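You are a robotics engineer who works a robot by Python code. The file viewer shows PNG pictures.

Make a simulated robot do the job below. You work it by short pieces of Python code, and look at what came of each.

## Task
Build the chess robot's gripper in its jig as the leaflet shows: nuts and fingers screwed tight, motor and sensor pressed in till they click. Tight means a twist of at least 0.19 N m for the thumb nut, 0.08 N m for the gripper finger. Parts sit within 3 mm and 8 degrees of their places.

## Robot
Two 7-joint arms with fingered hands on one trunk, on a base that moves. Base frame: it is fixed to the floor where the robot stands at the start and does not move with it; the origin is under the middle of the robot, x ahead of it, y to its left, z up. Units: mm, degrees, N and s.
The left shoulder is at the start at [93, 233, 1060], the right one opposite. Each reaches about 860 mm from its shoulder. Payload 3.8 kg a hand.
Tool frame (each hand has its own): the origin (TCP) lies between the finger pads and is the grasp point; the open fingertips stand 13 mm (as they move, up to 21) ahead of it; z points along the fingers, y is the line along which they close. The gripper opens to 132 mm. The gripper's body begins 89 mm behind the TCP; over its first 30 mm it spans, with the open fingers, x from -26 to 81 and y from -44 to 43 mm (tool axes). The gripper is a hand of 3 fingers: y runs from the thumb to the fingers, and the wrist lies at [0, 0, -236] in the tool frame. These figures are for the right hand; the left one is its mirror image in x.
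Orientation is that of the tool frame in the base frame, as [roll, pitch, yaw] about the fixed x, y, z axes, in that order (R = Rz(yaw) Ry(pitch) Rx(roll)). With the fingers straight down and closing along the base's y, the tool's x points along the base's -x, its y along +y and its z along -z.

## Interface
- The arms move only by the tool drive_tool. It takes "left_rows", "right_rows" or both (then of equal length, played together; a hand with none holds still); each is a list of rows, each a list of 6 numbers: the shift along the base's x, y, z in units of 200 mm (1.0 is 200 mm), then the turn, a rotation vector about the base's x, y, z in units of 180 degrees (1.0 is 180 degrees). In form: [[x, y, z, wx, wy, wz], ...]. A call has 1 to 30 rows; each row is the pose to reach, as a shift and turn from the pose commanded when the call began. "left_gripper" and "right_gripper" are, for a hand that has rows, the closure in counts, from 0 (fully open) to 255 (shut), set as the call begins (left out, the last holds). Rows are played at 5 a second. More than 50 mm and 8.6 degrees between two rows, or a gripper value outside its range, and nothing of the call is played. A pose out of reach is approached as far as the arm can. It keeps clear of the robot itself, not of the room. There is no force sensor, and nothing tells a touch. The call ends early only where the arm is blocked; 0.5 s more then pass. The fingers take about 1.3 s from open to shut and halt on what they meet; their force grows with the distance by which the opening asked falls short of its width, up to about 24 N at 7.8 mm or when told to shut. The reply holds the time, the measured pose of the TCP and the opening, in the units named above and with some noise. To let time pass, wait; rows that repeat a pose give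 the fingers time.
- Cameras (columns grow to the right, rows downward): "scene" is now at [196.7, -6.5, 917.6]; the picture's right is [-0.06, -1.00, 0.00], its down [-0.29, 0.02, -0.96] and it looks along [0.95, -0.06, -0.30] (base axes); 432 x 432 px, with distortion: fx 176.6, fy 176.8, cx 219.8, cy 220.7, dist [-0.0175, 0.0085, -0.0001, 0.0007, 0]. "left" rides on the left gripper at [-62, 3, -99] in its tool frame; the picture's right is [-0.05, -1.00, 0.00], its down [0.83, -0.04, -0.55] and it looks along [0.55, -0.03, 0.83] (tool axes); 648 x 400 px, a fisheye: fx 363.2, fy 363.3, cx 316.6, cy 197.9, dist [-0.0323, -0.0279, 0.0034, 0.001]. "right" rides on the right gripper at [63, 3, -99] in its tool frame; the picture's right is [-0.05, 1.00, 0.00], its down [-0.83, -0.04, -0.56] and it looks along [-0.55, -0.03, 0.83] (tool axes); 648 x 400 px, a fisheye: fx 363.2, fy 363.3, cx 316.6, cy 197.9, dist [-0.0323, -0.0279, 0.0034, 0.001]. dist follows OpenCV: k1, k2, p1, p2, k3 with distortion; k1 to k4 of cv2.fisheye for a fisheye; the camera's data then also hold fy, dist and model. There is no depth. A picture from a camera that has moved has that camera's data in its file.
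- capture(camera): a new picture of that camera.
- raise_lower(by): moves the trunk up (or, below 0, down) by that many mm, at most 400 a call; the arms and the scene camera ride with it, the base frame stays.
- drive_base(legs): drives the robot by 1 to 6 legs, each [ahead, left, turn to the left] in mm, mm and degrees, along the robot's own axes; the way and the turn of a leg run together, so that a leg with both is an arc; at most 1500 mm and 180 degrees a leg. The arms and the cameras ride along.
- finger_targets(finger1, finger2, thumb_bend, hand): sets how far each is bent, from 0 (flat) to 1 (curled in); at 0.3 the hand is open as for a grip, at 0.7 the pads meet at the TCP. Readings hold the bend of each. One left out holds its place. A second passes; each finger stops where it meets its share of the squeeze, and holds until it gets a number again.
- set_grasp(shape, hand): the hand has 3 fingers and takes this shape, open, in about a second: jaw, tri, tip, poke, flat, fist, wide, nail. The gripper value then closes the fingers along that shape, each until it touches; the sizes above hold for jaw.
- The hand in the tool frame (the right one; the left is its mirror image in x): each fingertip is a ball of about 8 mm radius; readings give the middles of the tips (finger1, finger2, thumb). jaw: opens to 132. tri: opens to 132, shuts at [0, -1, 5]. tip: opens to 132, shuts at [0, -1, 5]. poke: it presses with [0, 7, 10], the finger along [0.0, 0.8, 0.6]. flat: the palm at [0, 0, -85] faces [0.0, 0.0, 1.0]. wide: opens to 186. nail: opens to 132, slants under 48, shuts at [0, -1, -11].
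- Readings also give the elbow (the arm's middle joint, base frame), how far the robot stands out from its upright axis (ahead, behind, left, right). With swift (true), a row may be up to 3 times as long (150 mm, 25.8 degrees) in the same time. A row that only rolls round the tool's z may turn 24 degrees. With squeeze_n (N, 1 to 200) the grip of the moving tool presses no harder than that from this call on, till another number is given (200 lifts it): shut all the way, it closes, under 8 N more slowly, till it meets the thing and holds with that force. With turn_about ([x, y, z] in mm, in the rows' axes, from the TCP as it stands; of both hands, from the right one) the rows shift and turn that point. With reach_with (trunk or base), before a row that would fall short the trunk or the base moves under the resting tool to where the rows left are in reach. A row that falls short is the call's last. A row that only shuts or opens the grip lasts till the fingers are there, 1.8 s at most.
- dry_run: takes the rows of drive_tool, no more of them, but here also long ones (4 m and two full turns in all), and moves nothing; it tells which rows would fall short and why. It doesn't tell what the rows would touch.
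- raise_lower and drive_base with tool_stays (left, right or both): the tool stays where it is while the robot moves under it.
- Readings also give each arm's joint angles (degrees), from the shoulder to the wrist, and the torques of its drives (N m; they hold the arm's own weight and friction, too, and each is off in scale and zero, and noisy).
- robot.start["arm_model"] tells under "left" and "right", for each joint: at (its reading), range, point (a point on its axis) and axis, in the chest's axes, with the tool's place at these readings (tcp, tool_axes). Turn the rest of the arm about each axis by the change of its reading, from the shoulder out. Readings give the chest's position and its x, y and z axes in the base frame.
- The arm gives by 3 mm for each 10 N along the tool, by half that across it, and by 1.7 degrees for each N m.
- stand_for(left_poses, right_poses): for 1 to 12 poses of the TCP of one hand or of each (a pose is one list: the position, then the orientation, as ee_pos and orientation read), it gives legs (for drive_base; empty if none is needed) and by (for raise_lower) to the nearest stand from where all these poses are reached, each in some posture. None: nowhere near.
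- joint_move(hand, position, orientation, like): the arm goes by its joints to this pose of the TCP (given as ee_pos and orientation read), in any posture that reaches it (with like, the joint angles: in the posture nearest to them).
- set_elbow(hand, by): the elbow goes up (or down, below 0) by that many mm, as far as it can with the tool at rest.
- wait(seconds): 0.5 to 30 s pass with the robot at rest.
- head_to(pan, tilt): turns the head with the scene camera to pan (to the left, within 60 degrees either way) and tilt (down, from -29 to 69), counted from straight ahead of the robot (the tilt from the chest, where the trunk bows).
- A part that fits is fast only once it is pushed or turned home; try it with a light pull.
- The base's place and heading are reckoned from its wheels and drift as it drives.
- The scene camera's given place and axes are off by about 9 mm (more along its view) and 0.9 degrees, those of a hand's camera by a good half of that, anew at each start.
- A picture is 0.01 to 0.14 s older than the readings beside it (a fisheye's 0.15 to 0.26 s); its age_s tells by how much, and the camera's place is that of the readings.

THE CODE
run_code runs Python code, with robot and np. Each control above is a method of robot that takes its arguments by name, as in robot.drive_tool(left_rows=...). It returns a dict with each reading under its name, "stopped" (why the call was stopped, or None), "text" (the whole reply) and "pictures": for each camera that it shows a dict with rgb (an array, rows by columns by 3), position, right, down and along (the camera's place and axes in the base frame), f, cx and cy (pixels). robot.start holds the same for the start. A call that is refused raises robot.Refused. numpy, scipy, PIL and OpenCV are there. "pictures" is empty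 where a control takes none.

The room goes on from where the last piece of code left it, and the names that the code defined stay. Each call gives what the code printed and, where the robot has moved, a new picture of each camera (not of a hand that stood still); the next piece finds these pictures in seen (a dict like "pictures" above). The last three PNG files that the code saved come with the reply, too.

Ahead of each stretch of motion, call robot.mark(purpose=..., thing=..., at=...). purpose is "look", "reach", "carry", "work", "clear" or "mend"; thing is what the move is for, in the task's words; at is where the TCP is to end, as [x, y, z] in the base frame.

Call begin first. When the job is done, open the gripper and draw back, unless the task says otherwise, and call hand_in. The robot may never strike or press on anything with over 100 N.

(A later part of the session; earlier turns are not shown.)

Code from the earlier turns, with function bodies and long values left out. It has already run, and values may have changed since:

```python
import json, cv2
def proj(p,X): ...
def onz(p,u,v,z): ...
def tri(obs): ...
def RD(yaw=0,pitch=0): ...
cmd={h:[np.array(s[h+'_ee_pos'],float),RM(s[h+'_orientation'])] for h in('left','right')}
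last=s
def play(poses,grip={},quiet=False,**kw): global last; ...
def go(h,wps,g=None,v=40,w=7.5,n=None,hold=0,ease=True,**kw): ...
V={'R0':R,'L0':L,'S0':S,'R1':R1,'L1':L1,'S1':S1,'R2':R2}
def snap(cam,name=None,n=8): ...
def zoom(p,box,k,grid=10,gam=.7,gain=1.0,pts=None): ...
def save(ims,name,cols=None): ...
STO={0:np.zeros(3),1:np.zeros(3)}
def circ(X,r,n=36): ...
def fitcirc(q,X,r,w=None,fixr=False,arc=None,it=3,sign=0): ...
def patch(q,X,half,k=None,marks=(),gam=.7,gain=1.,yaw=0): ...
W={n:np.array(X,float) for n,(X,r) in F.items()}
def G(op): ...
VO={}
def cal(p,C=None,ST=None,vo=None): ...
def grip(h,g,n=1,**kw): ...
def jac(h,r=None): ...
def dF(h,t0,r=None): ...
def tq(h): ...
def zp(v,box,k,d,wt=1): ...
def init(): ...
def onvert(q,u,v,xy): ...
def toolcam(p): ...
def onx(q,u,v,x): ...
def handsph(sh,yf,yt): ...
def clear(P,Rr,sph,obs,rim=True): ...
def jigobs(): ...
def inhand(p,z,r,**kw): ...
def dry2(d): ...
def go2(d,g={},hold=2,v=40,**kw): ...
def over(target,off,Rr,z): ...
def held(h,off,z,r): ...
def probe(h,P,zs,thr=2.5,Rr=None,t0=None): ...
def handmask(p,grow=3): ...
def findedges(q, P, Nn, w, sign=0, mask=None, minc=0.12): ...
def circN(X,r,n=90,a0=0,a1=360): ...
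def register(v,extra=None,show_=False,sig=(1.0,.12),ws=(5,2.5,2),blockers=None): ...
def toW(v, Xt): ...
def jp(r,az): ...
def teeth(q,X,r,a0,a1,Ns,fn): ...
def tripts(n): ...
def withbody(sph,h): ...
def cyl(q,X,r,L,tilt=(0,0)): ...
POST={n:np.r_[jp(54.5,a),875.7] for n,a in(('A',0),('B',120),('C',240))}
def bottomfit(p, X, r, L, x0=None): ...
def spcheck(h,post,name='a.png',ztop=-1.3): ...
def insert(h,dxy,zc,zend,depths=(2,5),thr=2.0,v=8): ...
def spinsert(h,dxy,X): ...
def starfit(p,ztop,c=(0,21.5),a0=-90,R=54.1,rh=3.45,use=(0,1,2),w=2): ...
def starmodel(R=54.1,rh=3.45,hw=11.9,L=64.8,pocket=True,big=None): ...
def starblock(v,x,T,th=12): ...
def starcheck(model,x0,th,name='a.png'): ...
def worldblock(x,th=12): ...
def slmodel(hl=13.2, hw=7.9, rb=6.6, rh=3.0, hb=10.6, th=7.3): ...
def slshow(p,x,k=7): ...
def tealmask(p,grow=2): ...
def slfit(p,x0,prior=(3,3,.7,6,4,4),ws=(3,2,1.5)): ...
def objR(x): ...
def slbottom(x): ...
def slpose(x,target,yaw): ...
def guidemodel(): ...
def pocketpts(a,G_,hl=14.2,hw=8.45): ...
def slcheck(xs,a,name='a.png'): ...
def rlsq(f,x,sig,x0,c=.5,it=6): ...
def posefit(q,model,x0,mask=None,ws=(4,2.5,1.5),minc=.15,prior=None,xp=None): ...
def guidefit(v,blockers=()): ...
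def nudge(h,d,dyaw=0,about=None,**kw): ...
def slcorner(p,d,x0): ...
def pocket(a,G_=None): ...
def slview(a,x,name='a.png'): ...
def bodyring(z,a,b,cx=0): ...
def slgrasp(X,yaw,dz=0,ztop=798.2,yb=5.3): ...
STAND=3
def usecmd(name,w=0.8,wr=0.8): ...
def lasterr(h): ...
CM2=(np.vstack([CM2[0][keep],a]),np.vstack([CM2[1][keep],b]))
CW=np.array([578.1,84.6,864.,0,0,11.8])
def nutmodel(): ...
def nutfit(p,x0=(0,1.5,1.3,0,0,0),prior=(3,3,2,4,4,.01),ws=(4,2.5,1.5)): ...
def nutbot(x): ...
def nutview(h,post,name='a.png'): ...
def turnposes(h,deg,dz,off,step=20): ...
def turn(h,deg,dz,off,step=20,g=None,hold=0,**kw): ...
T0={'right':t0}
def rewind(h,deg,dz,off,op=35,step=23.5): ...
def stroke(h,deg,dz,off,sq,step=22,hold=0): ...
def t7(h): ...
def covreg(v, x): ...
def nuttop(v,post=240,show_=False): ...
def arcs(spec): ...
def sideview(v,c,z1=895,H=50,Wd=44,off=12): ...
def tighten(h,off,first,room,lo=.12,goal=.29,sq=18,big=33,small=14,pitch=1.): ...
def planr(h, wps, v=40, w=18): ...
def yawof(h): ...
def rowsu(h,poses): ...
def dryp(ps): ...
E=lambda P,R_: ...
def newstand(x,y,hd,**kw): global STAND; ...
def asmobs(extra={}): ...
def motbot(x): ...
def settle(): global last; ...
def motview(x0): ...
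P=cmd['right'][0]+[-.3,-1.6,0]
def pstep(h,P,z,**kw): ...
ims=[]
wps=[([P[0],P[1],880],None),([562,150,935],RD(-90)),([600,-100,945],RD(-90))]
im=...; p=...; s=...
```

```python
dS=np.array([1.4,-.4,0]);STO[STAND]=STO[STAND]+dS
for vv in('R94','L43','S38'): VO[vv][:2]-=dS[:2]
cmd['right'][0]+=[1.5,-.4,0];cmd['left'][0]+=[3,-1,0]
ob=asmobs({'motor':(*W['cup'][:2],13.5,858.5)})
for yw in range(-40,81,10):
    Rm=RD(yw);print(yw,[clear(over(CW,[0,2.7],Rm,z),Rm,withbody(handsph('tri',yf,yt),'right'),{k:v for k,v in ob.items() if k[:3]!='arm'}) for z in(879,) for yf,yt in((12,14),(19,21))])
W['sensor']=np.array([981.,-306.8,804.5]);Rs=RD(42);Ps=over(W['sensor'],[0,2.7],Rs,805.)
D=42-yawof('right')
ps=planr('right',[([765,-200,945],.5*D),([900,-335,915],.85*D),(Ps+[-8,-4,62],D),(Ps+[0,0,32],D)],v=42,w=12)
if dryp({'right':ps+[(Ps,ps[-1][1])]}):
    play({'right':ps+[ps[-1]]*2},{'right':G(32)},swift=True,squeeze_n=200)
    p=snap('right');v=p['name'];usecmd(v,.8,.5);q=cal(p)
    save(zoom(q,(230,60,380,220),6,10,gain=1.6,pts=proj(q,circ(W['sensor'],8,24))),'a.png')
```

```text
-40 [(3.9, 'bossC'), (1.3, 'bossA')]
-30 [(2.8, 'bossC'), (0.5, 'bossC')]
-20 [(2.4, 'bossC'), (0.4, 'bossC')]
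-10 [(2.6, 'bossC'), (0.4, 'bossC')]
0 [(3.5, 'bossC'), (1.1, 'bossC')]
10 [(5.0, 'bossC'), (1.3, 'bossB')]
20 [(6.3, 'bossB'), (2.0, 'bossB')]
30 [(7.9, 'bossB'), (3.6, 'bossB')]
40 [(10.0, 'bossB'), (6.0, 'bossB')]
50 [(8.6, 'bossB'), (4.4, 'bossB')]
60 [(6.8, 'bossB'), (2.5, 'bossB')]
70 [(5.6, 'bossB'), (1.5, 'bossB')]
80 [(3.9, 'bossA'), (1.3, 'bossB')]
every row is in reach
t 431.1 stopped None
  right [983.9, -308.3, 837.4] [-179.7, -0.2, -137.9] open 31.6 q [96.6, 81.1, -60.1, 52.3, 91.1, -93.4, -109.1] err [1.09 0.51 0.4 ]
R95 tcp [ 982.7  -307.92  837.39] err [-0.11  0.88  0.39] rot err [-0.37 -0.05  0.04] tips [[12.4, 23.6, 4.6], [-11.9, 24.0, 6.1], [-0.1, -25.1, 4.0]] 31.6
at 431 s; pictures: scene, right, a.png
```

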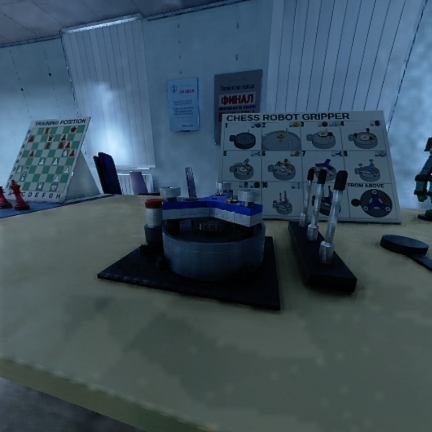

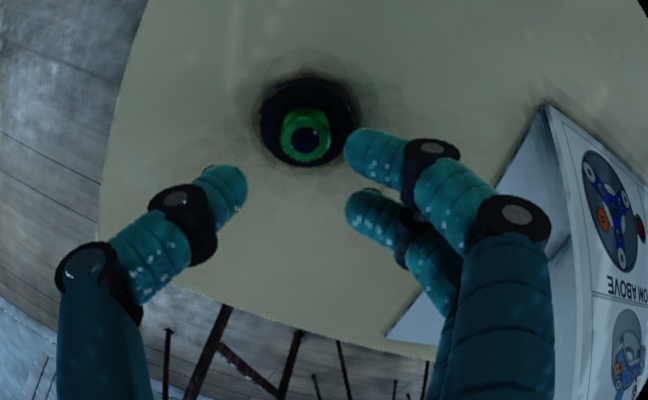

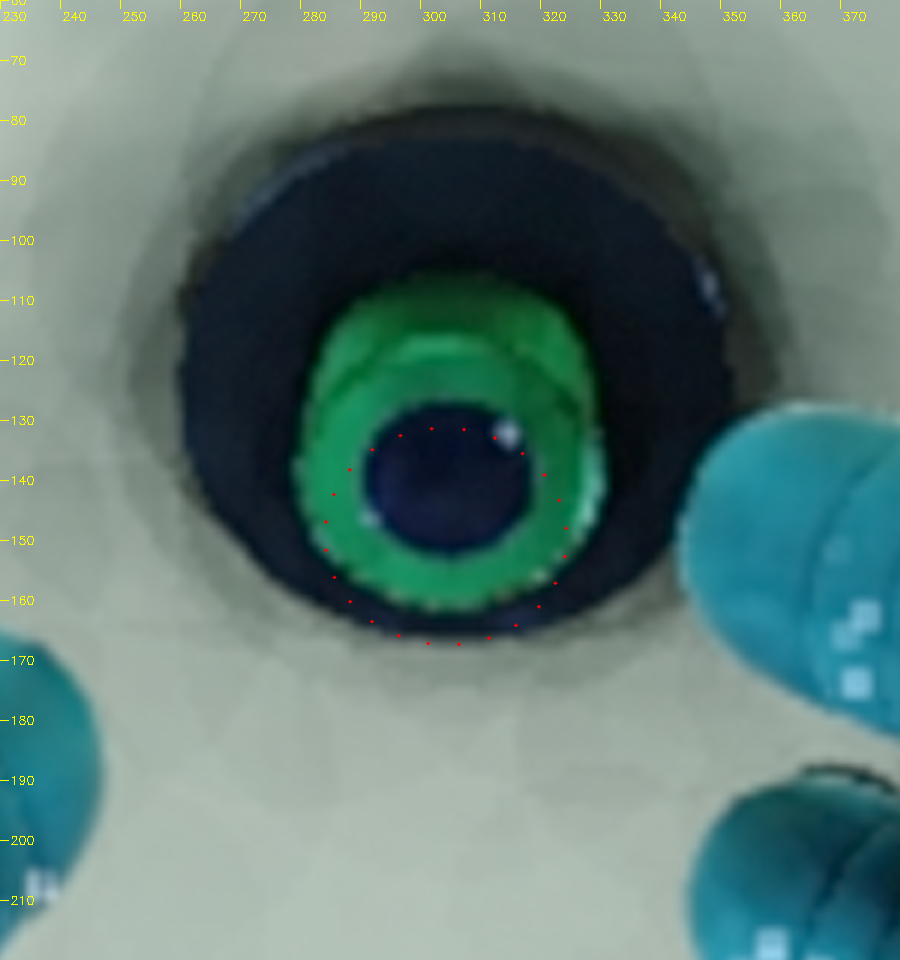

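```python
a=cal(V['R55']);b_=cal(V['R58'])
print(tri([(q,304.6,140),(a,57.2,71.5)]),tri([(q,304.6,140),(b_,84.5,75.5)]))
ims=[]
for qq,uv,uvb in((q,(304.6,140),(305,106)),(a,(57.2,71.5),(89.3,63))):
    d=qq['position']-W['sensor'];az=np.degrees(np.arctan2(d[1],d[0]))
    Xb,rb,e=fitcirc(qq,[978.5,-309,780.3],21,w=4,arc=(az-70,az+70));Xb,rb,e=fitcirc(qq,Xb,rb,w=1.5,arc=(az-70,az+70));print('holder base',Xb,rb,e)
    print('lens on that axis',onvert(qq,*uv,Xb))
    for z in(786,788,790):
        Xt,rt,e=fitcirc(qq,[Xb[0],Xb[1],z],rb,w=3,arc=(az+110,az+250));print('  holder top far arc',Xt,rt,e)
for z in(800,802,804):
    print(z,fitcirc(q,onz(q,304.6,140,z),10.2,w=1,arc=(-60,150)),fitcirc(q,onz(q,304.6,140,z),5.8,w=1)[:2],onz(a,57.2,71.5,z))
```

```text
(array([ 979.17, -307.63,  799.56]), [0.5, 0.5]) (array([ 978.39, -308.07,  801.47]), [0.6, 0.6])
holder base [ 980.76 -304.5   780.3 ] 24.918293037445025 0.12680796236391587
lens on that axis [ 981.98 -306.25  792.66]
  holder top far arc [ 984.55 -304.14  786.  ] 20.526997787678372 0.21017223607618585
  holder top far arc [ 976.85 -308.27  788.  ] 27.152678383025247 0.41023435840627537
  holder top far arc [ 975.16 -305.26  790.  ] 27.05593324754659 0.4012725193409489
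holder base [ 980.48 -306.39  780.3 ] 20.388496578389322 0.09620462811430067
lens on that axis [ 980.48 -306.4   802.03]
  holder top far arc [ 979.27 -307.24  786.  ] 20.04048573612529 0.08607514756552881
  holder top far arc [ 980.41 -306.62  788.  ] 19.777921110754594 0.0866123576662492
  holder top far arc [ 981.54 -306.    790.  ] 19.496331959910016 0.09431635680779088
800 (array([ 978.76, -308.47,  800.  ]), np.float64(10.55301216417178), np.float64(0.05635012238473358)) (array([ 979.14, -308.2 ,  800.  ]), np.float64(5.700898786510014)) [ 979.2  -307.09  800.  ]
802 (array([ 978.02, -308.98,  802.  ]), np.float64(10.395623016549159), np.float64(0.05873350750503814)) (array([ 978.4 , -308.72,  802.  ]), np.float64(5.617554016990098)) [ 980.47 -306.41  802.  ]
804 (array([ 977.28, -309.5 ,  804.  ]), np.float64(10.238864345260904), np.float64(0.05682455335404413)) (array([ 977.65, -309.24,  804.  ]), np.float64(5.531931438384117)) [ 981.73 -305.73  804.  ]
at 431 s; pictures: none, as the robot has not moved
```

```python
W['sensor']=np.array([978.3,-308.8,802.]);Ps=over(W['sensor'],[0,2.2],Rs,803.0)
go('right',[(Ps+[0,0,15],Rs),(Ps,Rs)],v=13,hold=2)
SNM=arcs([(10.4,1,75,285,24),(5.6,0,0,345,24),(10.4,14,-55,55,14)])
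p=snap('right');t=toolcam(p)
x,e,uv,T=posefit(t,SNM,[0,2.2,1.2,0,0,0],prior=(3,3,1,.5,.5,.01),ws=(4,2.5,1.5),minc=.1);print(x,e,len(uv));XS0=x
print(tri([(cal(V['R95']),304.6,140),(cal(p),*proj(t,x[None,:3])[0])]))
save(zoom(p,(240,110,370,240),6,10,gain=1.6,pts=proj(t,T(x)[0])),'a.png')
```

```text
t 432.6 stopped None
  right [980.6, -311.3, 804.3] [-179.7, -0.2, -137.9] open 31.6 q [92.8, 81.0, -61.7, 53.7, 92.9, -88.6, -108.6] err [ 0.83 -0.87  1.3 ]
R96 tcp [ 980.68 -310.86  803.66] err [ 0.91 -0.42  0.66] rot err [-0.28 -0.06 -0.06] tips [[12.4, 23.6, 4.6], [-11.9, 24.0, 6.1], [-0.1, -25.1, 4.0]] 31.6
[-0.21  2.43  1.93 -0.13 -0.67 -0.  ] 0.2733734233609661 62
(array([ 979.61, -307.93,  799.05]), [0.0, 0.0])
at 433 s; pictures: scene, right, a.png
```

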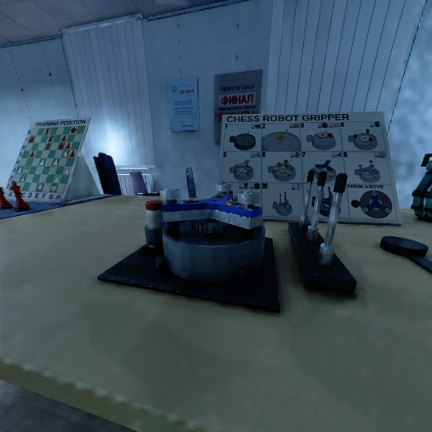

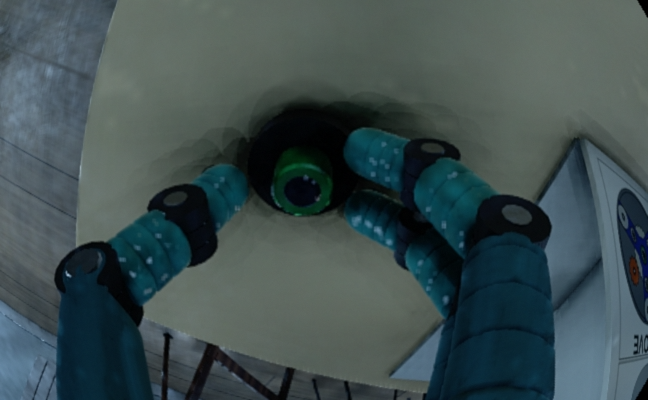

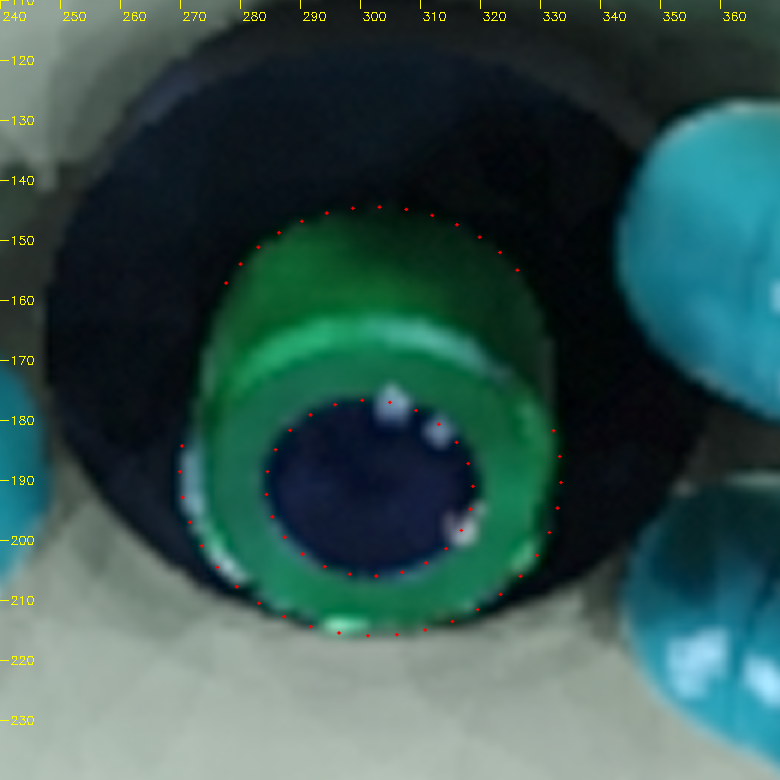

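```python
Ps2=Ps+[0,0,-1.6]+Rs.apply([-.3,0,0])
play({'right':[(Ps2,Rs)]},{},quiet=True)
grip('right',255,n=2,squeeze_n=9,quiet=True)
robot.mark(purpose='carry',thing='sensor',at=[580.,83.,879.])
go('right',[(Ps2+[0,0,12],Rs),(Ps2+[-4,-3,50],Rs)],v=12,hold=2)
p=snap('right');t=toolcam(p)
x,e,uv,T=posefit(t,SNM,[0,2.4,.6,0,0,0],mask=tealmask(p,1),prior=(2,3,1,3,3,.01),ws=(4,2.5,1.5),minc=.1);print(x,e,len(uv));XS=x
save([zoom(p,(240,60,370,240),5,10,gain=1.6,pts=proj(t,T(x)[0])),zoom(p,(240,60,370,240),5,10,gain=2.5)],'a.png')
```

```text
t 436.0 stopped None
  right [978.8, -312.6, 852.6] [-179.7, -0.2, -138.0] open 19.7 q [96.9, 83.1, -60.0, 54.7, 91.8, -94.4, -108.3] err [2.8  0.63 1.2 ]
R97 tcp [ 978.32 -312.14  852.28] err [2.32 1.1  0.88] rot err [-0.3  -0.1  -0.01] tips [[12.2, 18.0, 4.9], [-12.4, 18.1, 4.8], [-0.2, -18.3, 4.0]] 19.7
[-0.22  2.52  0.56  0.81 -0.39  0.  ] 0.06174106790828285 5
at 436 s; pictures: scene, right, a.png
```

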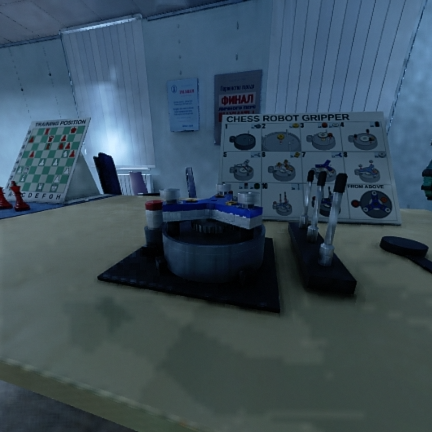

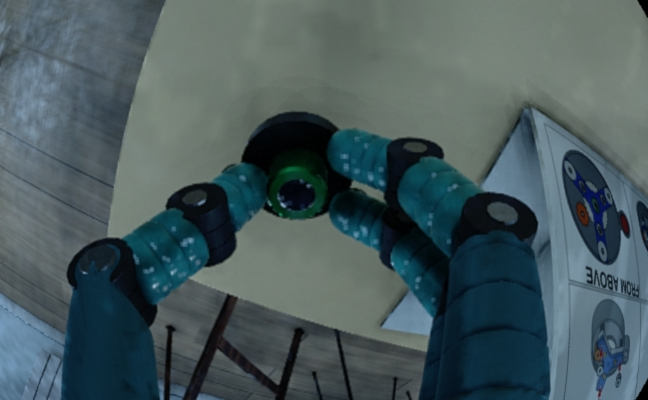

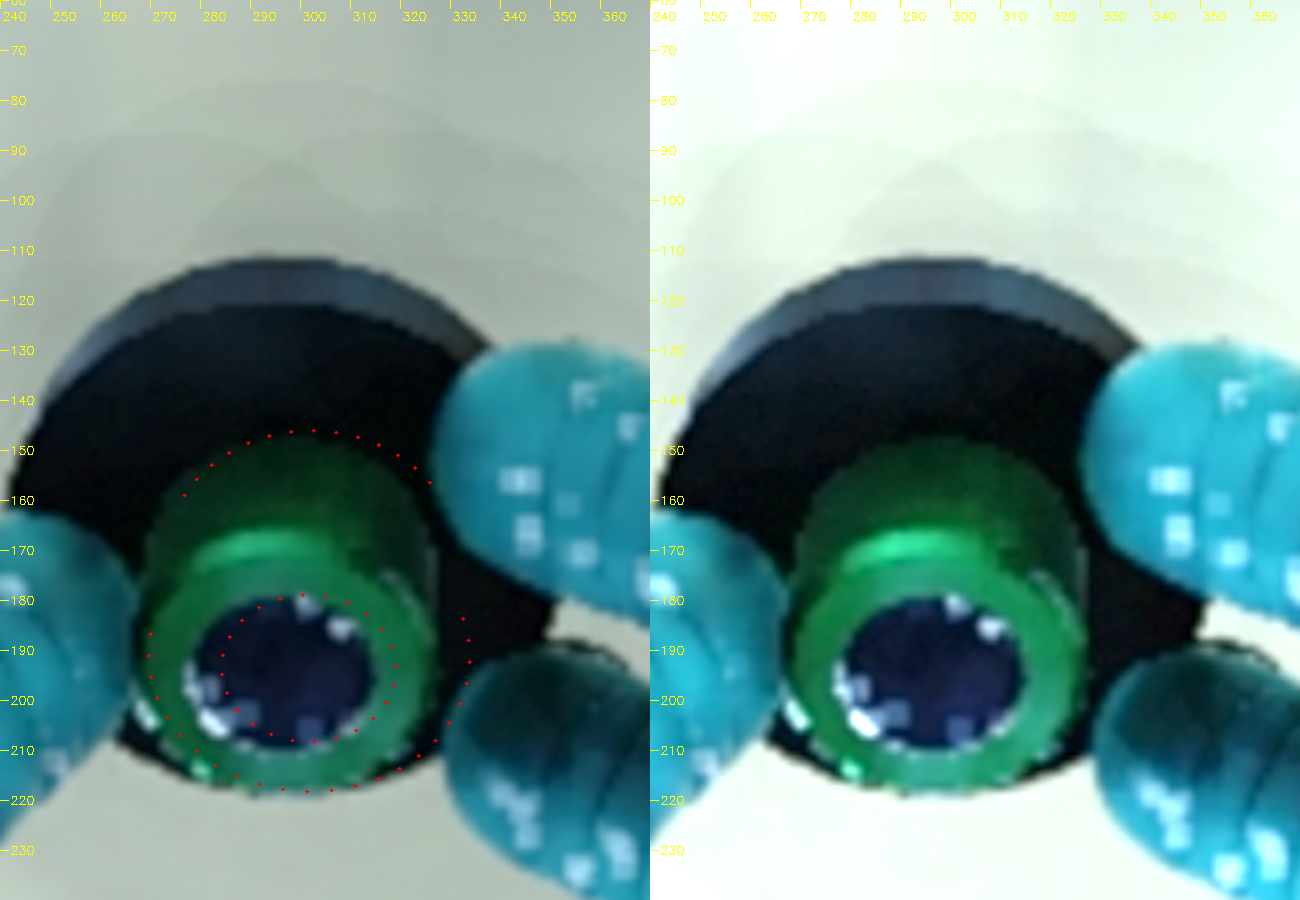

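```python
robot.mark(purpose='mend',thing='sensor',at=[float(a) for a in Ps2])
go('right',[(Ps2+[0,0,14],Rs),(Ps2+[0,0,2],Rs)],v=13,quiet=True);t0=tq('right')
probe('right',Ps2,[Ps2[2]+.3],t0=t0)
grip('right',G(30),n=1,quiet=True)
Ps3=Ps2+[0,0,2.2]+Rs.apply([0,-1.3,0])
play({'right':[(Ps3,Rs)]*3},{},quiet=True)
p=snap('right');t=toolcam(p)
X0=onz(t,301,191,1.2)
x,e,uv,T=posefit(t,SNM,[0,2.2,1.2,0,0,0],prior=(3,3,.5,.5,.5,.01),ws=(4,2.5,1.5),minc=.1);print(x,e,len(uv));XS0=x
save(zoom(p,(240,100,370,240),6,10,gain=1.8,pts=proj(t,T(x)[0])),'a.png')
```

```text
z 801.6999999999999 F 1.0 read [0.7  0.43 0.6 ] cam [ 1.65 -0.13  0.35]
R98 tcp [ 982.2  -310.99  803.43] err [ 1.34  0.21 -0.17] rot err [-0.42 -0.13 -0.05] tips [[12.3, 22.5, 4.9], [-11.3, 23.1, 4.6], [-0.6, -24.5, 4.0]] 31.3
[-0.65  1.8   1.96 -0.11 -0.58  0.  ] 0.24419673910504036 62
at 440 s; pictures: scene, right, a.png
```

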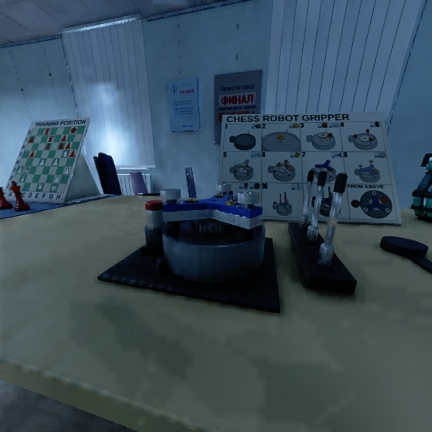

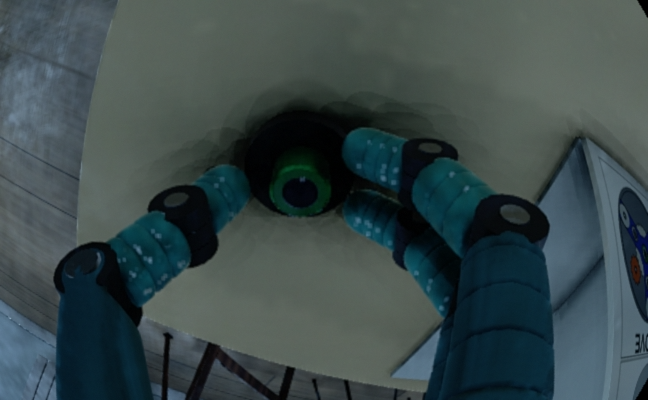

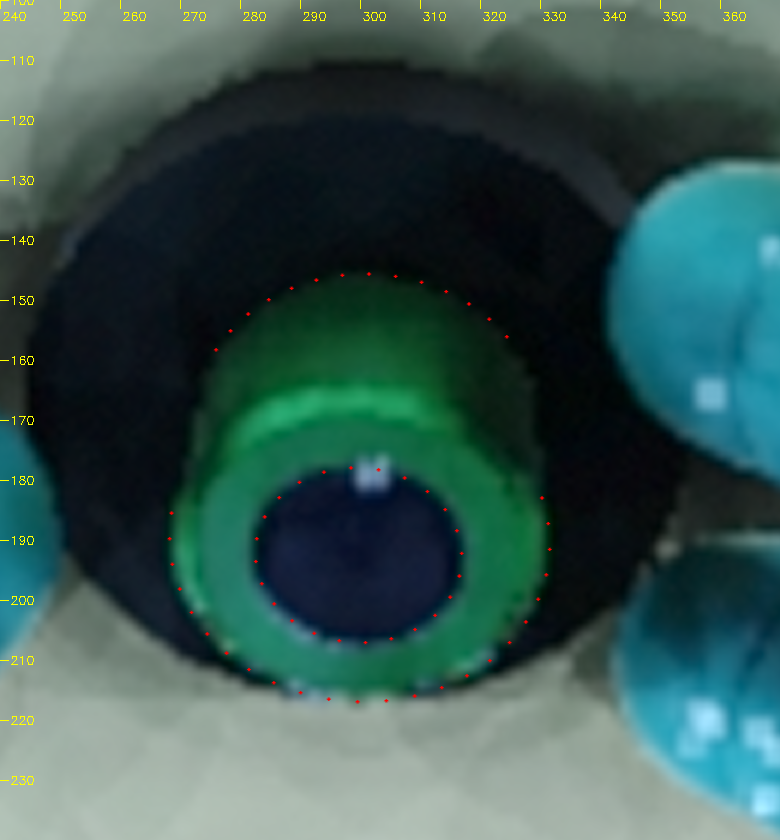

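```python
zt=803.6-780.3
Xb,rb,e=fitcirc(t,[0,1.8,zt],20,w=1.5,arc=(-55,55),fixr=True);print(Xb,e)
for z in(14,15,16,17):
    Xa,ra,e=fitcirc(t,onz(t,299.5,165,z),20,w=2.5,arc=(130,280));Xa,ra,e=fitcirc(t,Xa,ra,w=1.,arc=(130,280))
    Xn=onz(t,299.5,119.3,z);Xf=onz(t,299.5,216.3,z);print(z,'near',Xn,'far',Xf,'r',(Xn[0]-Xf[0])/2,'c',(Xn[0]+Xf[0])/2,'near foot',onz(t,299.5,110.4,zt),'sensor foot',onz(t,299.5,146,z)[0]-10.4)
for z in(0,1,2,3):print(z,onz(t,299.6,192.2,z))
```

```text
[ 0.13  1.36 23.3 ] 0.08150163842062705
14 near [20.14  2.71 14.  ] far [-19.01  -0.    14.  ] r 19.572672714040326 c 0.5672704144995855 near foot [19.93  2.33 23.3 ] sensor foot 0.025803384353038084
15 near [19.75  2.64 15.  ] far [-19.74  -0.09  15.  ] r 19.74878195675638 c 0.005476353179528104 near foot [19.93  2.33 23.3 ] sensor foot -0.4472864513879191
16 near [19.37  2.58 16.  ] far [-20.48  -0.18  16.  ] r 19.924891199472423 c -0.5563177081405222 near foot [19.93  2.33 23.3 ] sensor foot -0.9203762871288834
17 near [18.98  2.52 17.  ] far [-21.22  -0.27  17.  ] r 20.10100044218848 c -1.1181117694605902 near foot [19.93  2.33 23.3 ] sensor foot -1.3934661228698335
0 [0.84 1.96 0.  ]
1 [0.2  1.88 1.  ]
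2 [-0.44  1.8   2.  ]
3 [-1.08  1.71  3.  ]
at 440 s; pictures: none, as the robot has not moved
```

```python
grip('right',255,n=2,squeeze_n=9,quiet=True);print(last['right_opening'],last['right_fingertips'])
robot.mark(purpose='carry',thing='sensor',at=[580.,83.,879.])
go('right',[(Ps3+[0,0,10],Rs),(Ps3+[0,0,24],Rs)],v=8,hold=2)
p=snap('right');t=toolcam(p)
def greenmask(p):
    c=cv2.GaussianBlur(np.asarray(p['rgb'],np.float32),(0,0),.8)+2
    m=((c[...,0]<.62*c[...,1])&(c[...,0]<.62*c[...,2])&(c[...,2]>.85*c[...,1])&(c[...,1]>25)).astype(np.uint8)
    m=cv2.morphologyEx(cv2.morphologyEx(m,cv2.MORPH_OPEN,np.ones((3,3),np.uint8)),cv2.MORPH_CLOSE,np.ones((7,7),np.uint8));return cv2.dilate(m,np.ones((3,3),np.uint8))
x,e,uv,T=posefit(t,SNM,[0,1.8,1.2,0,0,0],mask=greenmask(p),prior=(2,3,.5,3,3,.01),ws=(5,2.5,1.5),minc=.1);print(x,e,len(uv));XS=x
save([zoom(p,(240,60,370,240),5,10,gain=1.6,pts=proj(t,T(x)[0])),zoom(p,(240,60,370,240),5,10,gain=2.5)],'a.png')
```

```text
11.5 [[11.7, 11.7, 4.9], [-12.0, 13.4, 4.9], [0.0, -14.6, 3.8]]
t 442.8 stopped None
  right [982.5, -311.0, 827.8] [-179.7, -0.2, -138.1] open 11.5 q [94.3, 81.1, -59.0, 53.0, 91.0, -92.2, -108.9] err [1.64 0.2  0.2 ]
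R99 tcp [ 981.38 -309.1   827.45] err [ 0.52  2.1  -0.15] rot err [-0.33 -0.09 -0.13] tips [[11.7, 11.7, 4.9], [-12.0, 13.4, 4.9], [0.0, -14.6, 3.8]] 11.5
[-0.69  1.59  1.73 -1.85  2.03  0.  ] 0.31518084045587164 45
at 443 s; pictures: scene, right, a.png
```

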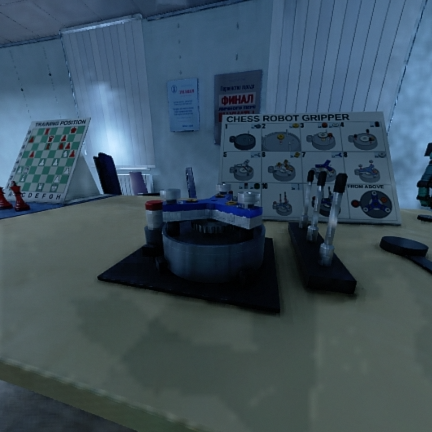

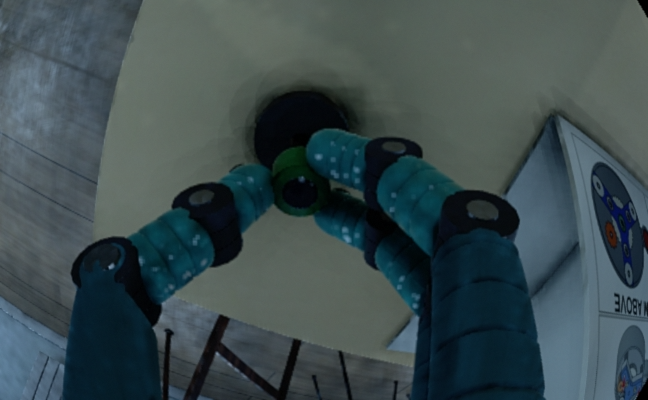

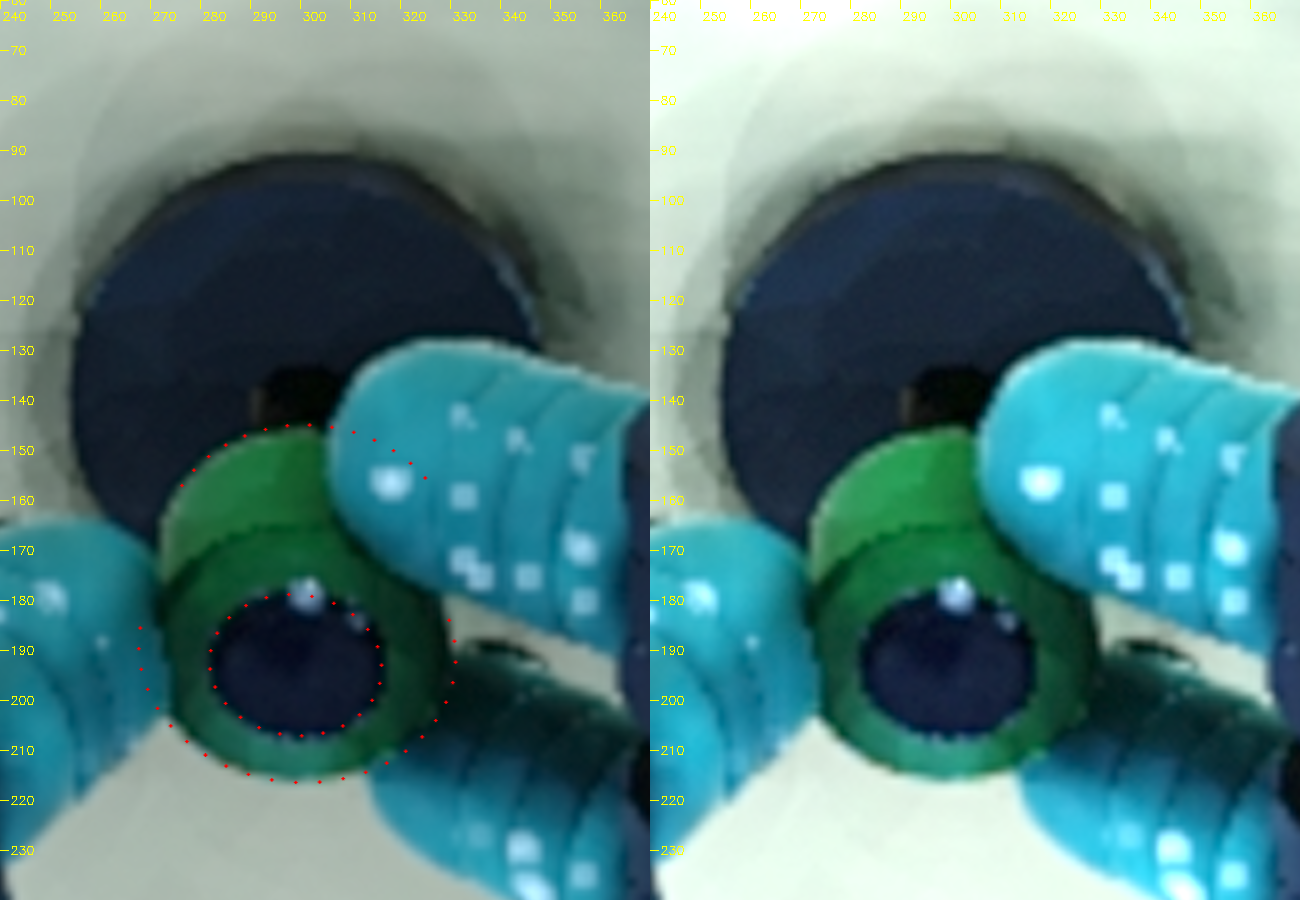

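```python
XS=np.array([-.15,1.7,1.2,-.7,1,0])
def senbot(x): return x[:3]+objR(x).apply([0,0,21])
Pp=np.array([CW[0],CW[1],868.])-Rs.apply(senbot(XS))
wps=[([955,-322,885],Rs),([790,-240,945],Rs),([620,10,950],Rs),(Pp+[3,-5,35],Rs),(Pp,Rs)]
def senview(x0):
    p=snap('right');v=p['name'];usecmd(v,.6,.5);t=toolcam(p)
    x,e,uv,T=posefit(t,SNM,x0,mask=greenmask(p),prior=(2,3,.3,2,2,.01),ws=(3,2,1.5),minc=.1);print('in hand',x,e,len(uv))
    blk=np.vstack([toW(v,objR(x).apply(circ([0,0,z],11.5,12))+x[:3]) for z in(0,14)])
    nuts=[np.vstack([circ([*POST[n][:2],z],13,12) for z in(864,880)]) for n in 'ABC']
    register(v,blockers=[blk]+nuts+worldblock(CW,19));q=cal(p);m=handmask(p,2)
    for B in [blk]+nuts: cv2.fillConvexPoly(m,cv2.convexHull(proj(q,B).astype(np.int32)),1)
    xc,ec,uvc,Tc=posefit(q,CM2,CW,mask=m,prior=[1,1,.1,.05,.05,.5],ws=(3,2,1.5));print('cover',xc-CW,len(uvc))
    b=toW(v,senbot(x));print('peg',b,'top',toW(v,x[:3]),'d',xc[:3]-b)
    save([zoom(p,(220,60,400,240),4,10,gain=1.6,pts=np.vstack([uv,uvc,proj(q,circ(xc[:3],4.05,16))])),zoom(p,(220,60,400,240),4,10,gain=1.6)],'a.png')
    return v,x,b,xc
if dry2({'right':wps}):
    go('right',wps,v=40,hold=2)
    v,XS,b,xc=senview(XS)
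    s=snap('scene',n=24);save(sideview(s['name'],CW,z1=900,H=50,Wd=50,off=0),'b.png')
```

```text
every row is in reach
t 447.1 stopped None
  right [580.4, 83.8, 890.7] [-179.9, -0.2, -138.0] open 11.5 q [122.0, 46.2, -68.8, 112.3, 100.9, -95.0, -9.7] err [0.83 0.51 0.5 ]
R100 tcp [579.86  82.83 890.75] err [ 0.29 -0.46  0.56] rot err [-0.08  0.11 -0.01] tips [[12.0, 11.1, 5.0], [-12.0, 13.4, 4.9], [0.0, -14.6, 3.8]] 11.5
in hand [-0.75  1.83  1.16 -0.42 -0.59 -0.  ] 0.22030100368816932 47
R100 reg [ 0.97  1.19  0.07  0.03 -0.02  0.  ] n 67 med px 0.01
cover [ 0.5  -0.75 -0.01  0.    0.01 -0.41] 65
peg [579.68  86.46 868.37] top [579.63  86.21 889.37] d [-1.08 -2.61 -4.38]
S39
S39 reg [ 0.06  0.61 -0.35 -0.02  0.01  0.  ] n 126 med px 0.26
at 447 s; pictures: scene, right, a.png, b.png
```

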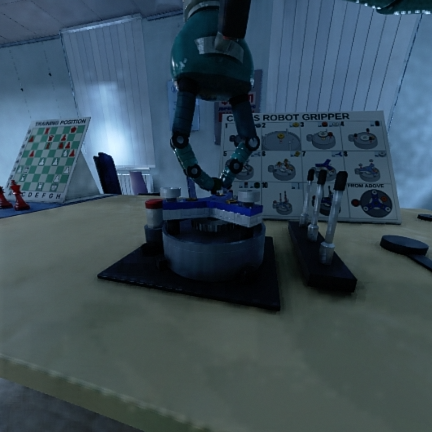

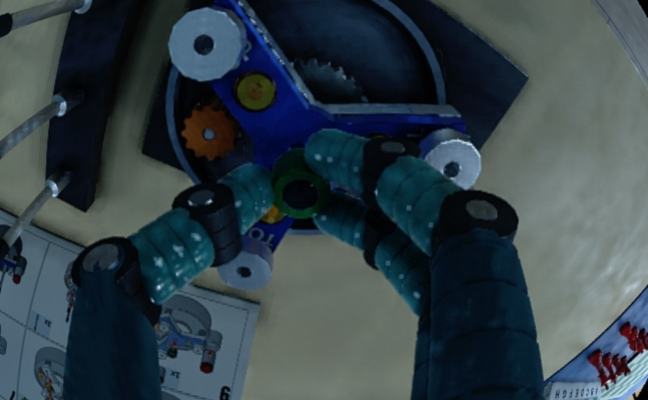

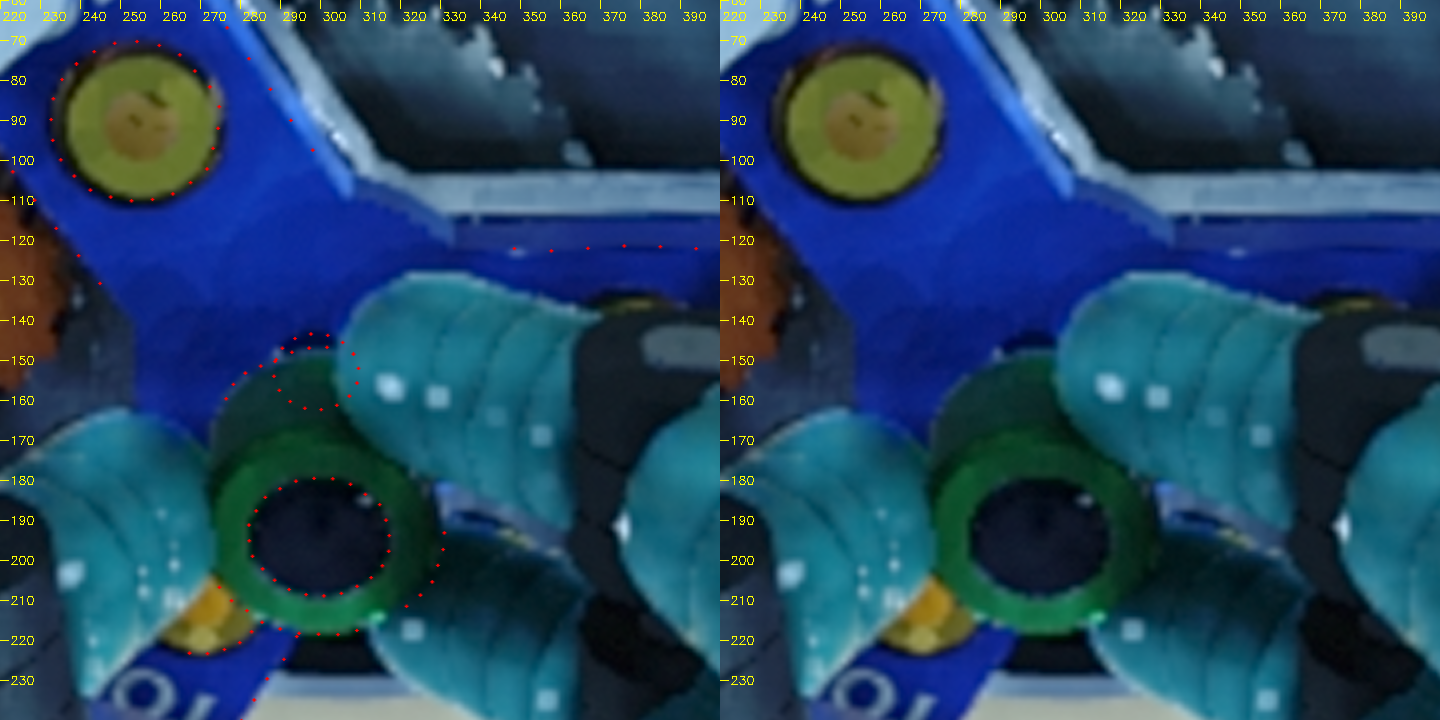

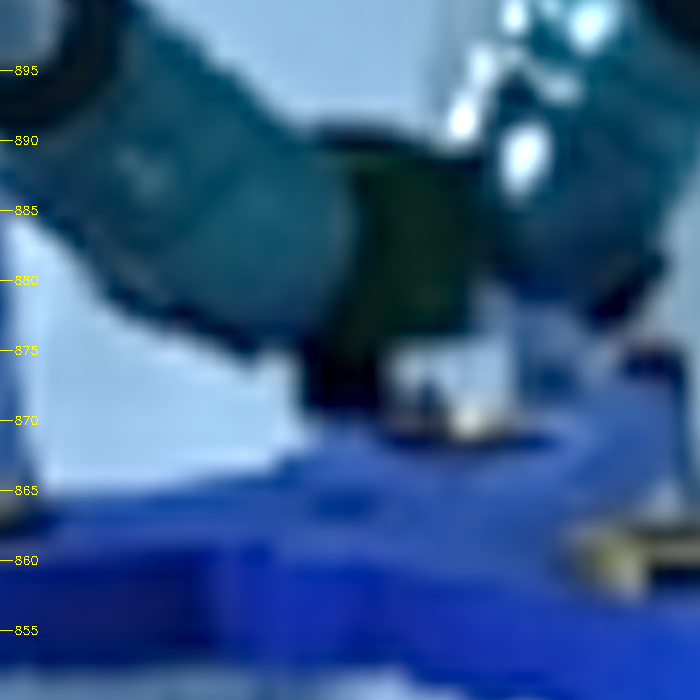

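```python
P=cmd['right'][0]+[-.66,-1.8,0];zc=P[2]-6.3
go('right',[([P[0],P[1],zc+1.5],None)],v=5,quiet=True);t0=tq('right');T0['right']=t0
ok=probe('right',P,[zc-1.8,zc-4,zc-6,zc-7.5],thr=2.8,t0=t0);print(ok,zc)
s=snap('scene',n=24);p=snap('right')
save([zoom(p,(240,110,370,240),5,10,gain=1.8),sideview(s['name'],CW,z1=900,H=50,Wd=50,off=0)],'a.png')
```

```text
z 882.0952345998516 F -0.7 read [-1.01 -0.89  1.5 ] cam [0.53 0.17 0.33]
z 879.8952345998515 F 0.5 read [ 0.19 -1.69  0.7 ] cam [-0.34 -0.89  0.16]
z 877.8952345998515 F 2.1 read [0.09 0.41 1.2 ] cam [ 0.63 -0.26  1.32]
z 876.3952345998515 F 4.0 read [-0.51  0.81  2.4 ] cam [-0.13  1.23  1.55]
False 883.8952345998515
S40
R101 tcp [578.78  82.72 877.94] err [-0.13  1.23  1.55] rot err [-0.03  0.04 -0.01] tips [[12.0, 11.1, 5.0], [-12.0, 13.4, 4.9], [0.0, -14.6, 3.8]] 11.2
S40 reg [-0.01  0.6  -0.18 -0.06  0.05  0.  ] n 126 med px 0.25
at 450 s; pictures: scene, right, a.png
```

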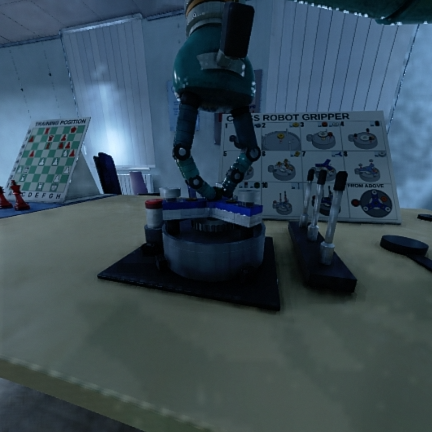

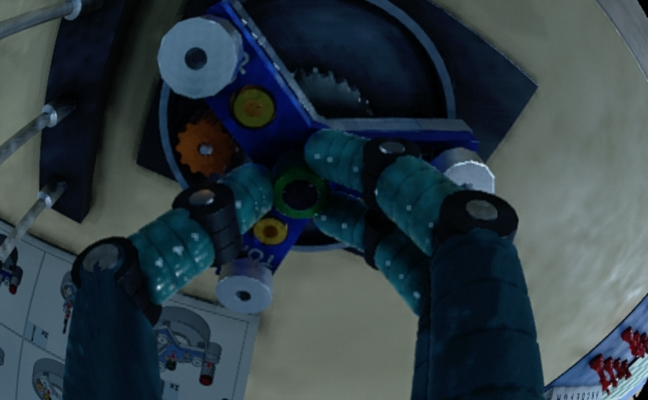

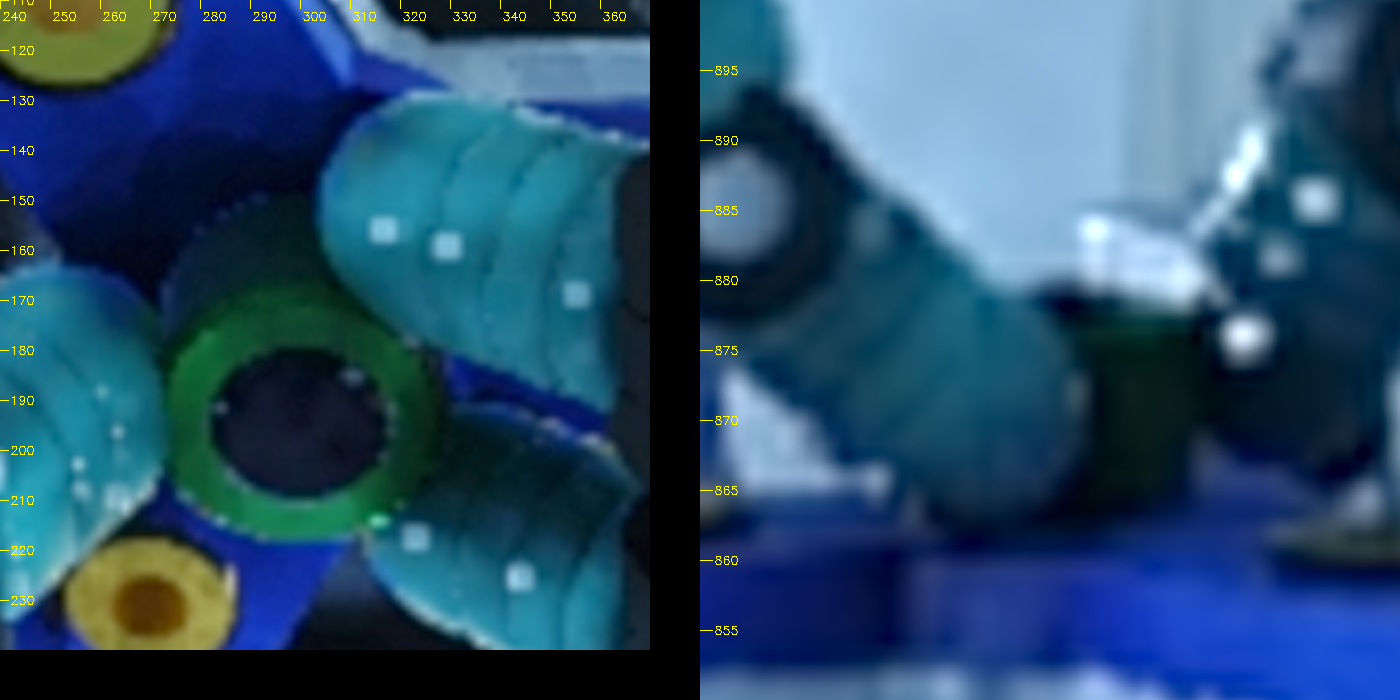

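```python
robot.mark(purpose='work',thing='sensor',at=[float(P[0]),float(P[1]),877.])
for i,z in enumerate([874,871.5,869]):
    pstep('right',P,z,**({'squeeze_n':22} if i==0 else {}))
pA=snap('right')
go('right',[([P[0],P[1],877],None)],quiet=True,v=6);print('F',dF('right',T0['right']),last['right_ee_pos'])
for z in(879,880.7): pstep('right',P,z)
s=snap('scene',n=24);p=snap('right')
save([zoom(pA,(240,110,370,240),4,10,gain=1.8),zoom(p,(240,110,370,240),4,10,gain=1.8),sideview(s['name'],CW,z1=900,H=50,Wd=50,off=0)],'a.png')
```

```text
cmd 874.0 F 4.7 read z 875.3 cam z 875.7 xy [ 2.49 -0.29] open 8.2 None
cmd 871.5 F 4.3 read z 874.8 cam z 874.3 xy [ 5.89 -1.99] open 2.7 None
cmd 869.0 F 9.8 read z 875.6 cam z 873.4 xy [ 4.09 -2.99] open 0.2 None
R102 tcp [583.69  76.89 873.39] err [ 4.78 -4.6   4.39] rot err [-0.45 -0.23 -0.37] tips [[11.3, -8.5, -1.2], [-12.1, -8.2, -1.5], [0.6, -2.5, -0.2]] 0.2
F -5.652182780062706 [586.2, 75.8, 876.6]
cmd 879.0 F -6.2 read z 879.1 cam z 877.8 xy [ 3.19 -4.09] open 0.2 None
cmd 880.7 F -10.5 read z 878.6 cam z 877.6 xy [ 4.79 -5.99] open 0.2 None
S41
R103 tcp [584.9   74.95 878.  ] err [ 5.99 -6.54 -2.7 ] rot err [-0.74 -0.19 -0.24] tips [[12.3, -13.0, -1.7], [-12.0, -12.8, -1.7], [1.2, -0.7, 2.0]] 0.2
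S41 reg [ 0.1  -1.91  0.17  0.01  0.12 -0.01] n 130 med px 0.23
at 458 s; pictures: scene, right
```

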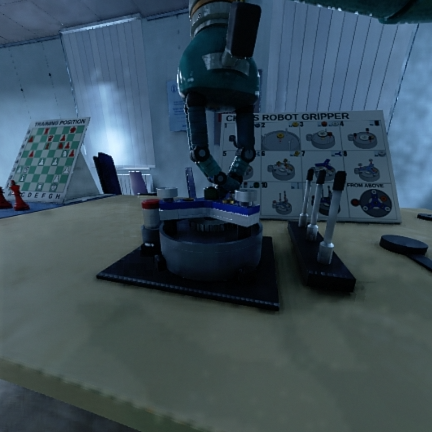

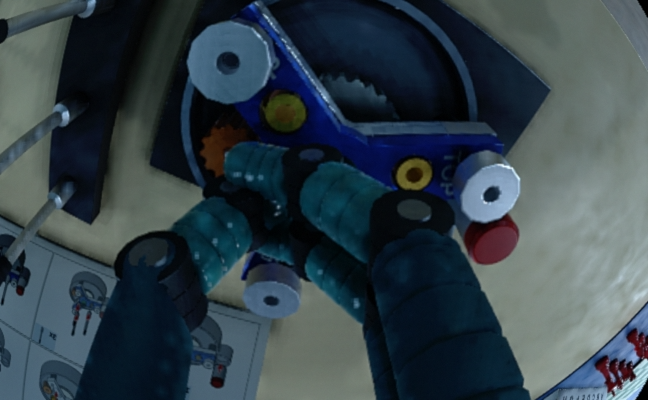

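```python
print({k:last[k] for k in('right_bend','right_fingertips','right_joint torques','right_ee_pos','right_orientation')},cmd['right'][0])
J=jac('right',last);dt=tq('right')-T0['right'];print('dt',dt);print(J.shape)
save([zoom(pA,(190,110,370,270),5,10,gain=2.2),zoom(p,(190,110,370,270),5,10,gain=2.2)],'a.png')
save([zoom(s,(170,140,270,230),10,10,gain=2.2)],'b.png')
```

```text
{'right_bend': [0.79, 0.79, 0.84], 'right_fingertips': [[12.3, -13.0, -1.7], [-12.0, -12.8, -1.7], [1.2, -0.7, 2.0]], 'right_joint torques': [20.59, -1.03, 12.07, -1.13, 0.18, 2.82, 0.0], 'right_ee_pos': [584.7, 75.5, 878.6], 'right_orientation': [-179.2, -0.5, -138.3]} [578.91  81.49 880.7 ]
dt [ 3.95 -4.39  4.54 -0.25  0.2   2.74 -0.06]
(6, 7)
at 458 s; pictures: a.png, b.png
```

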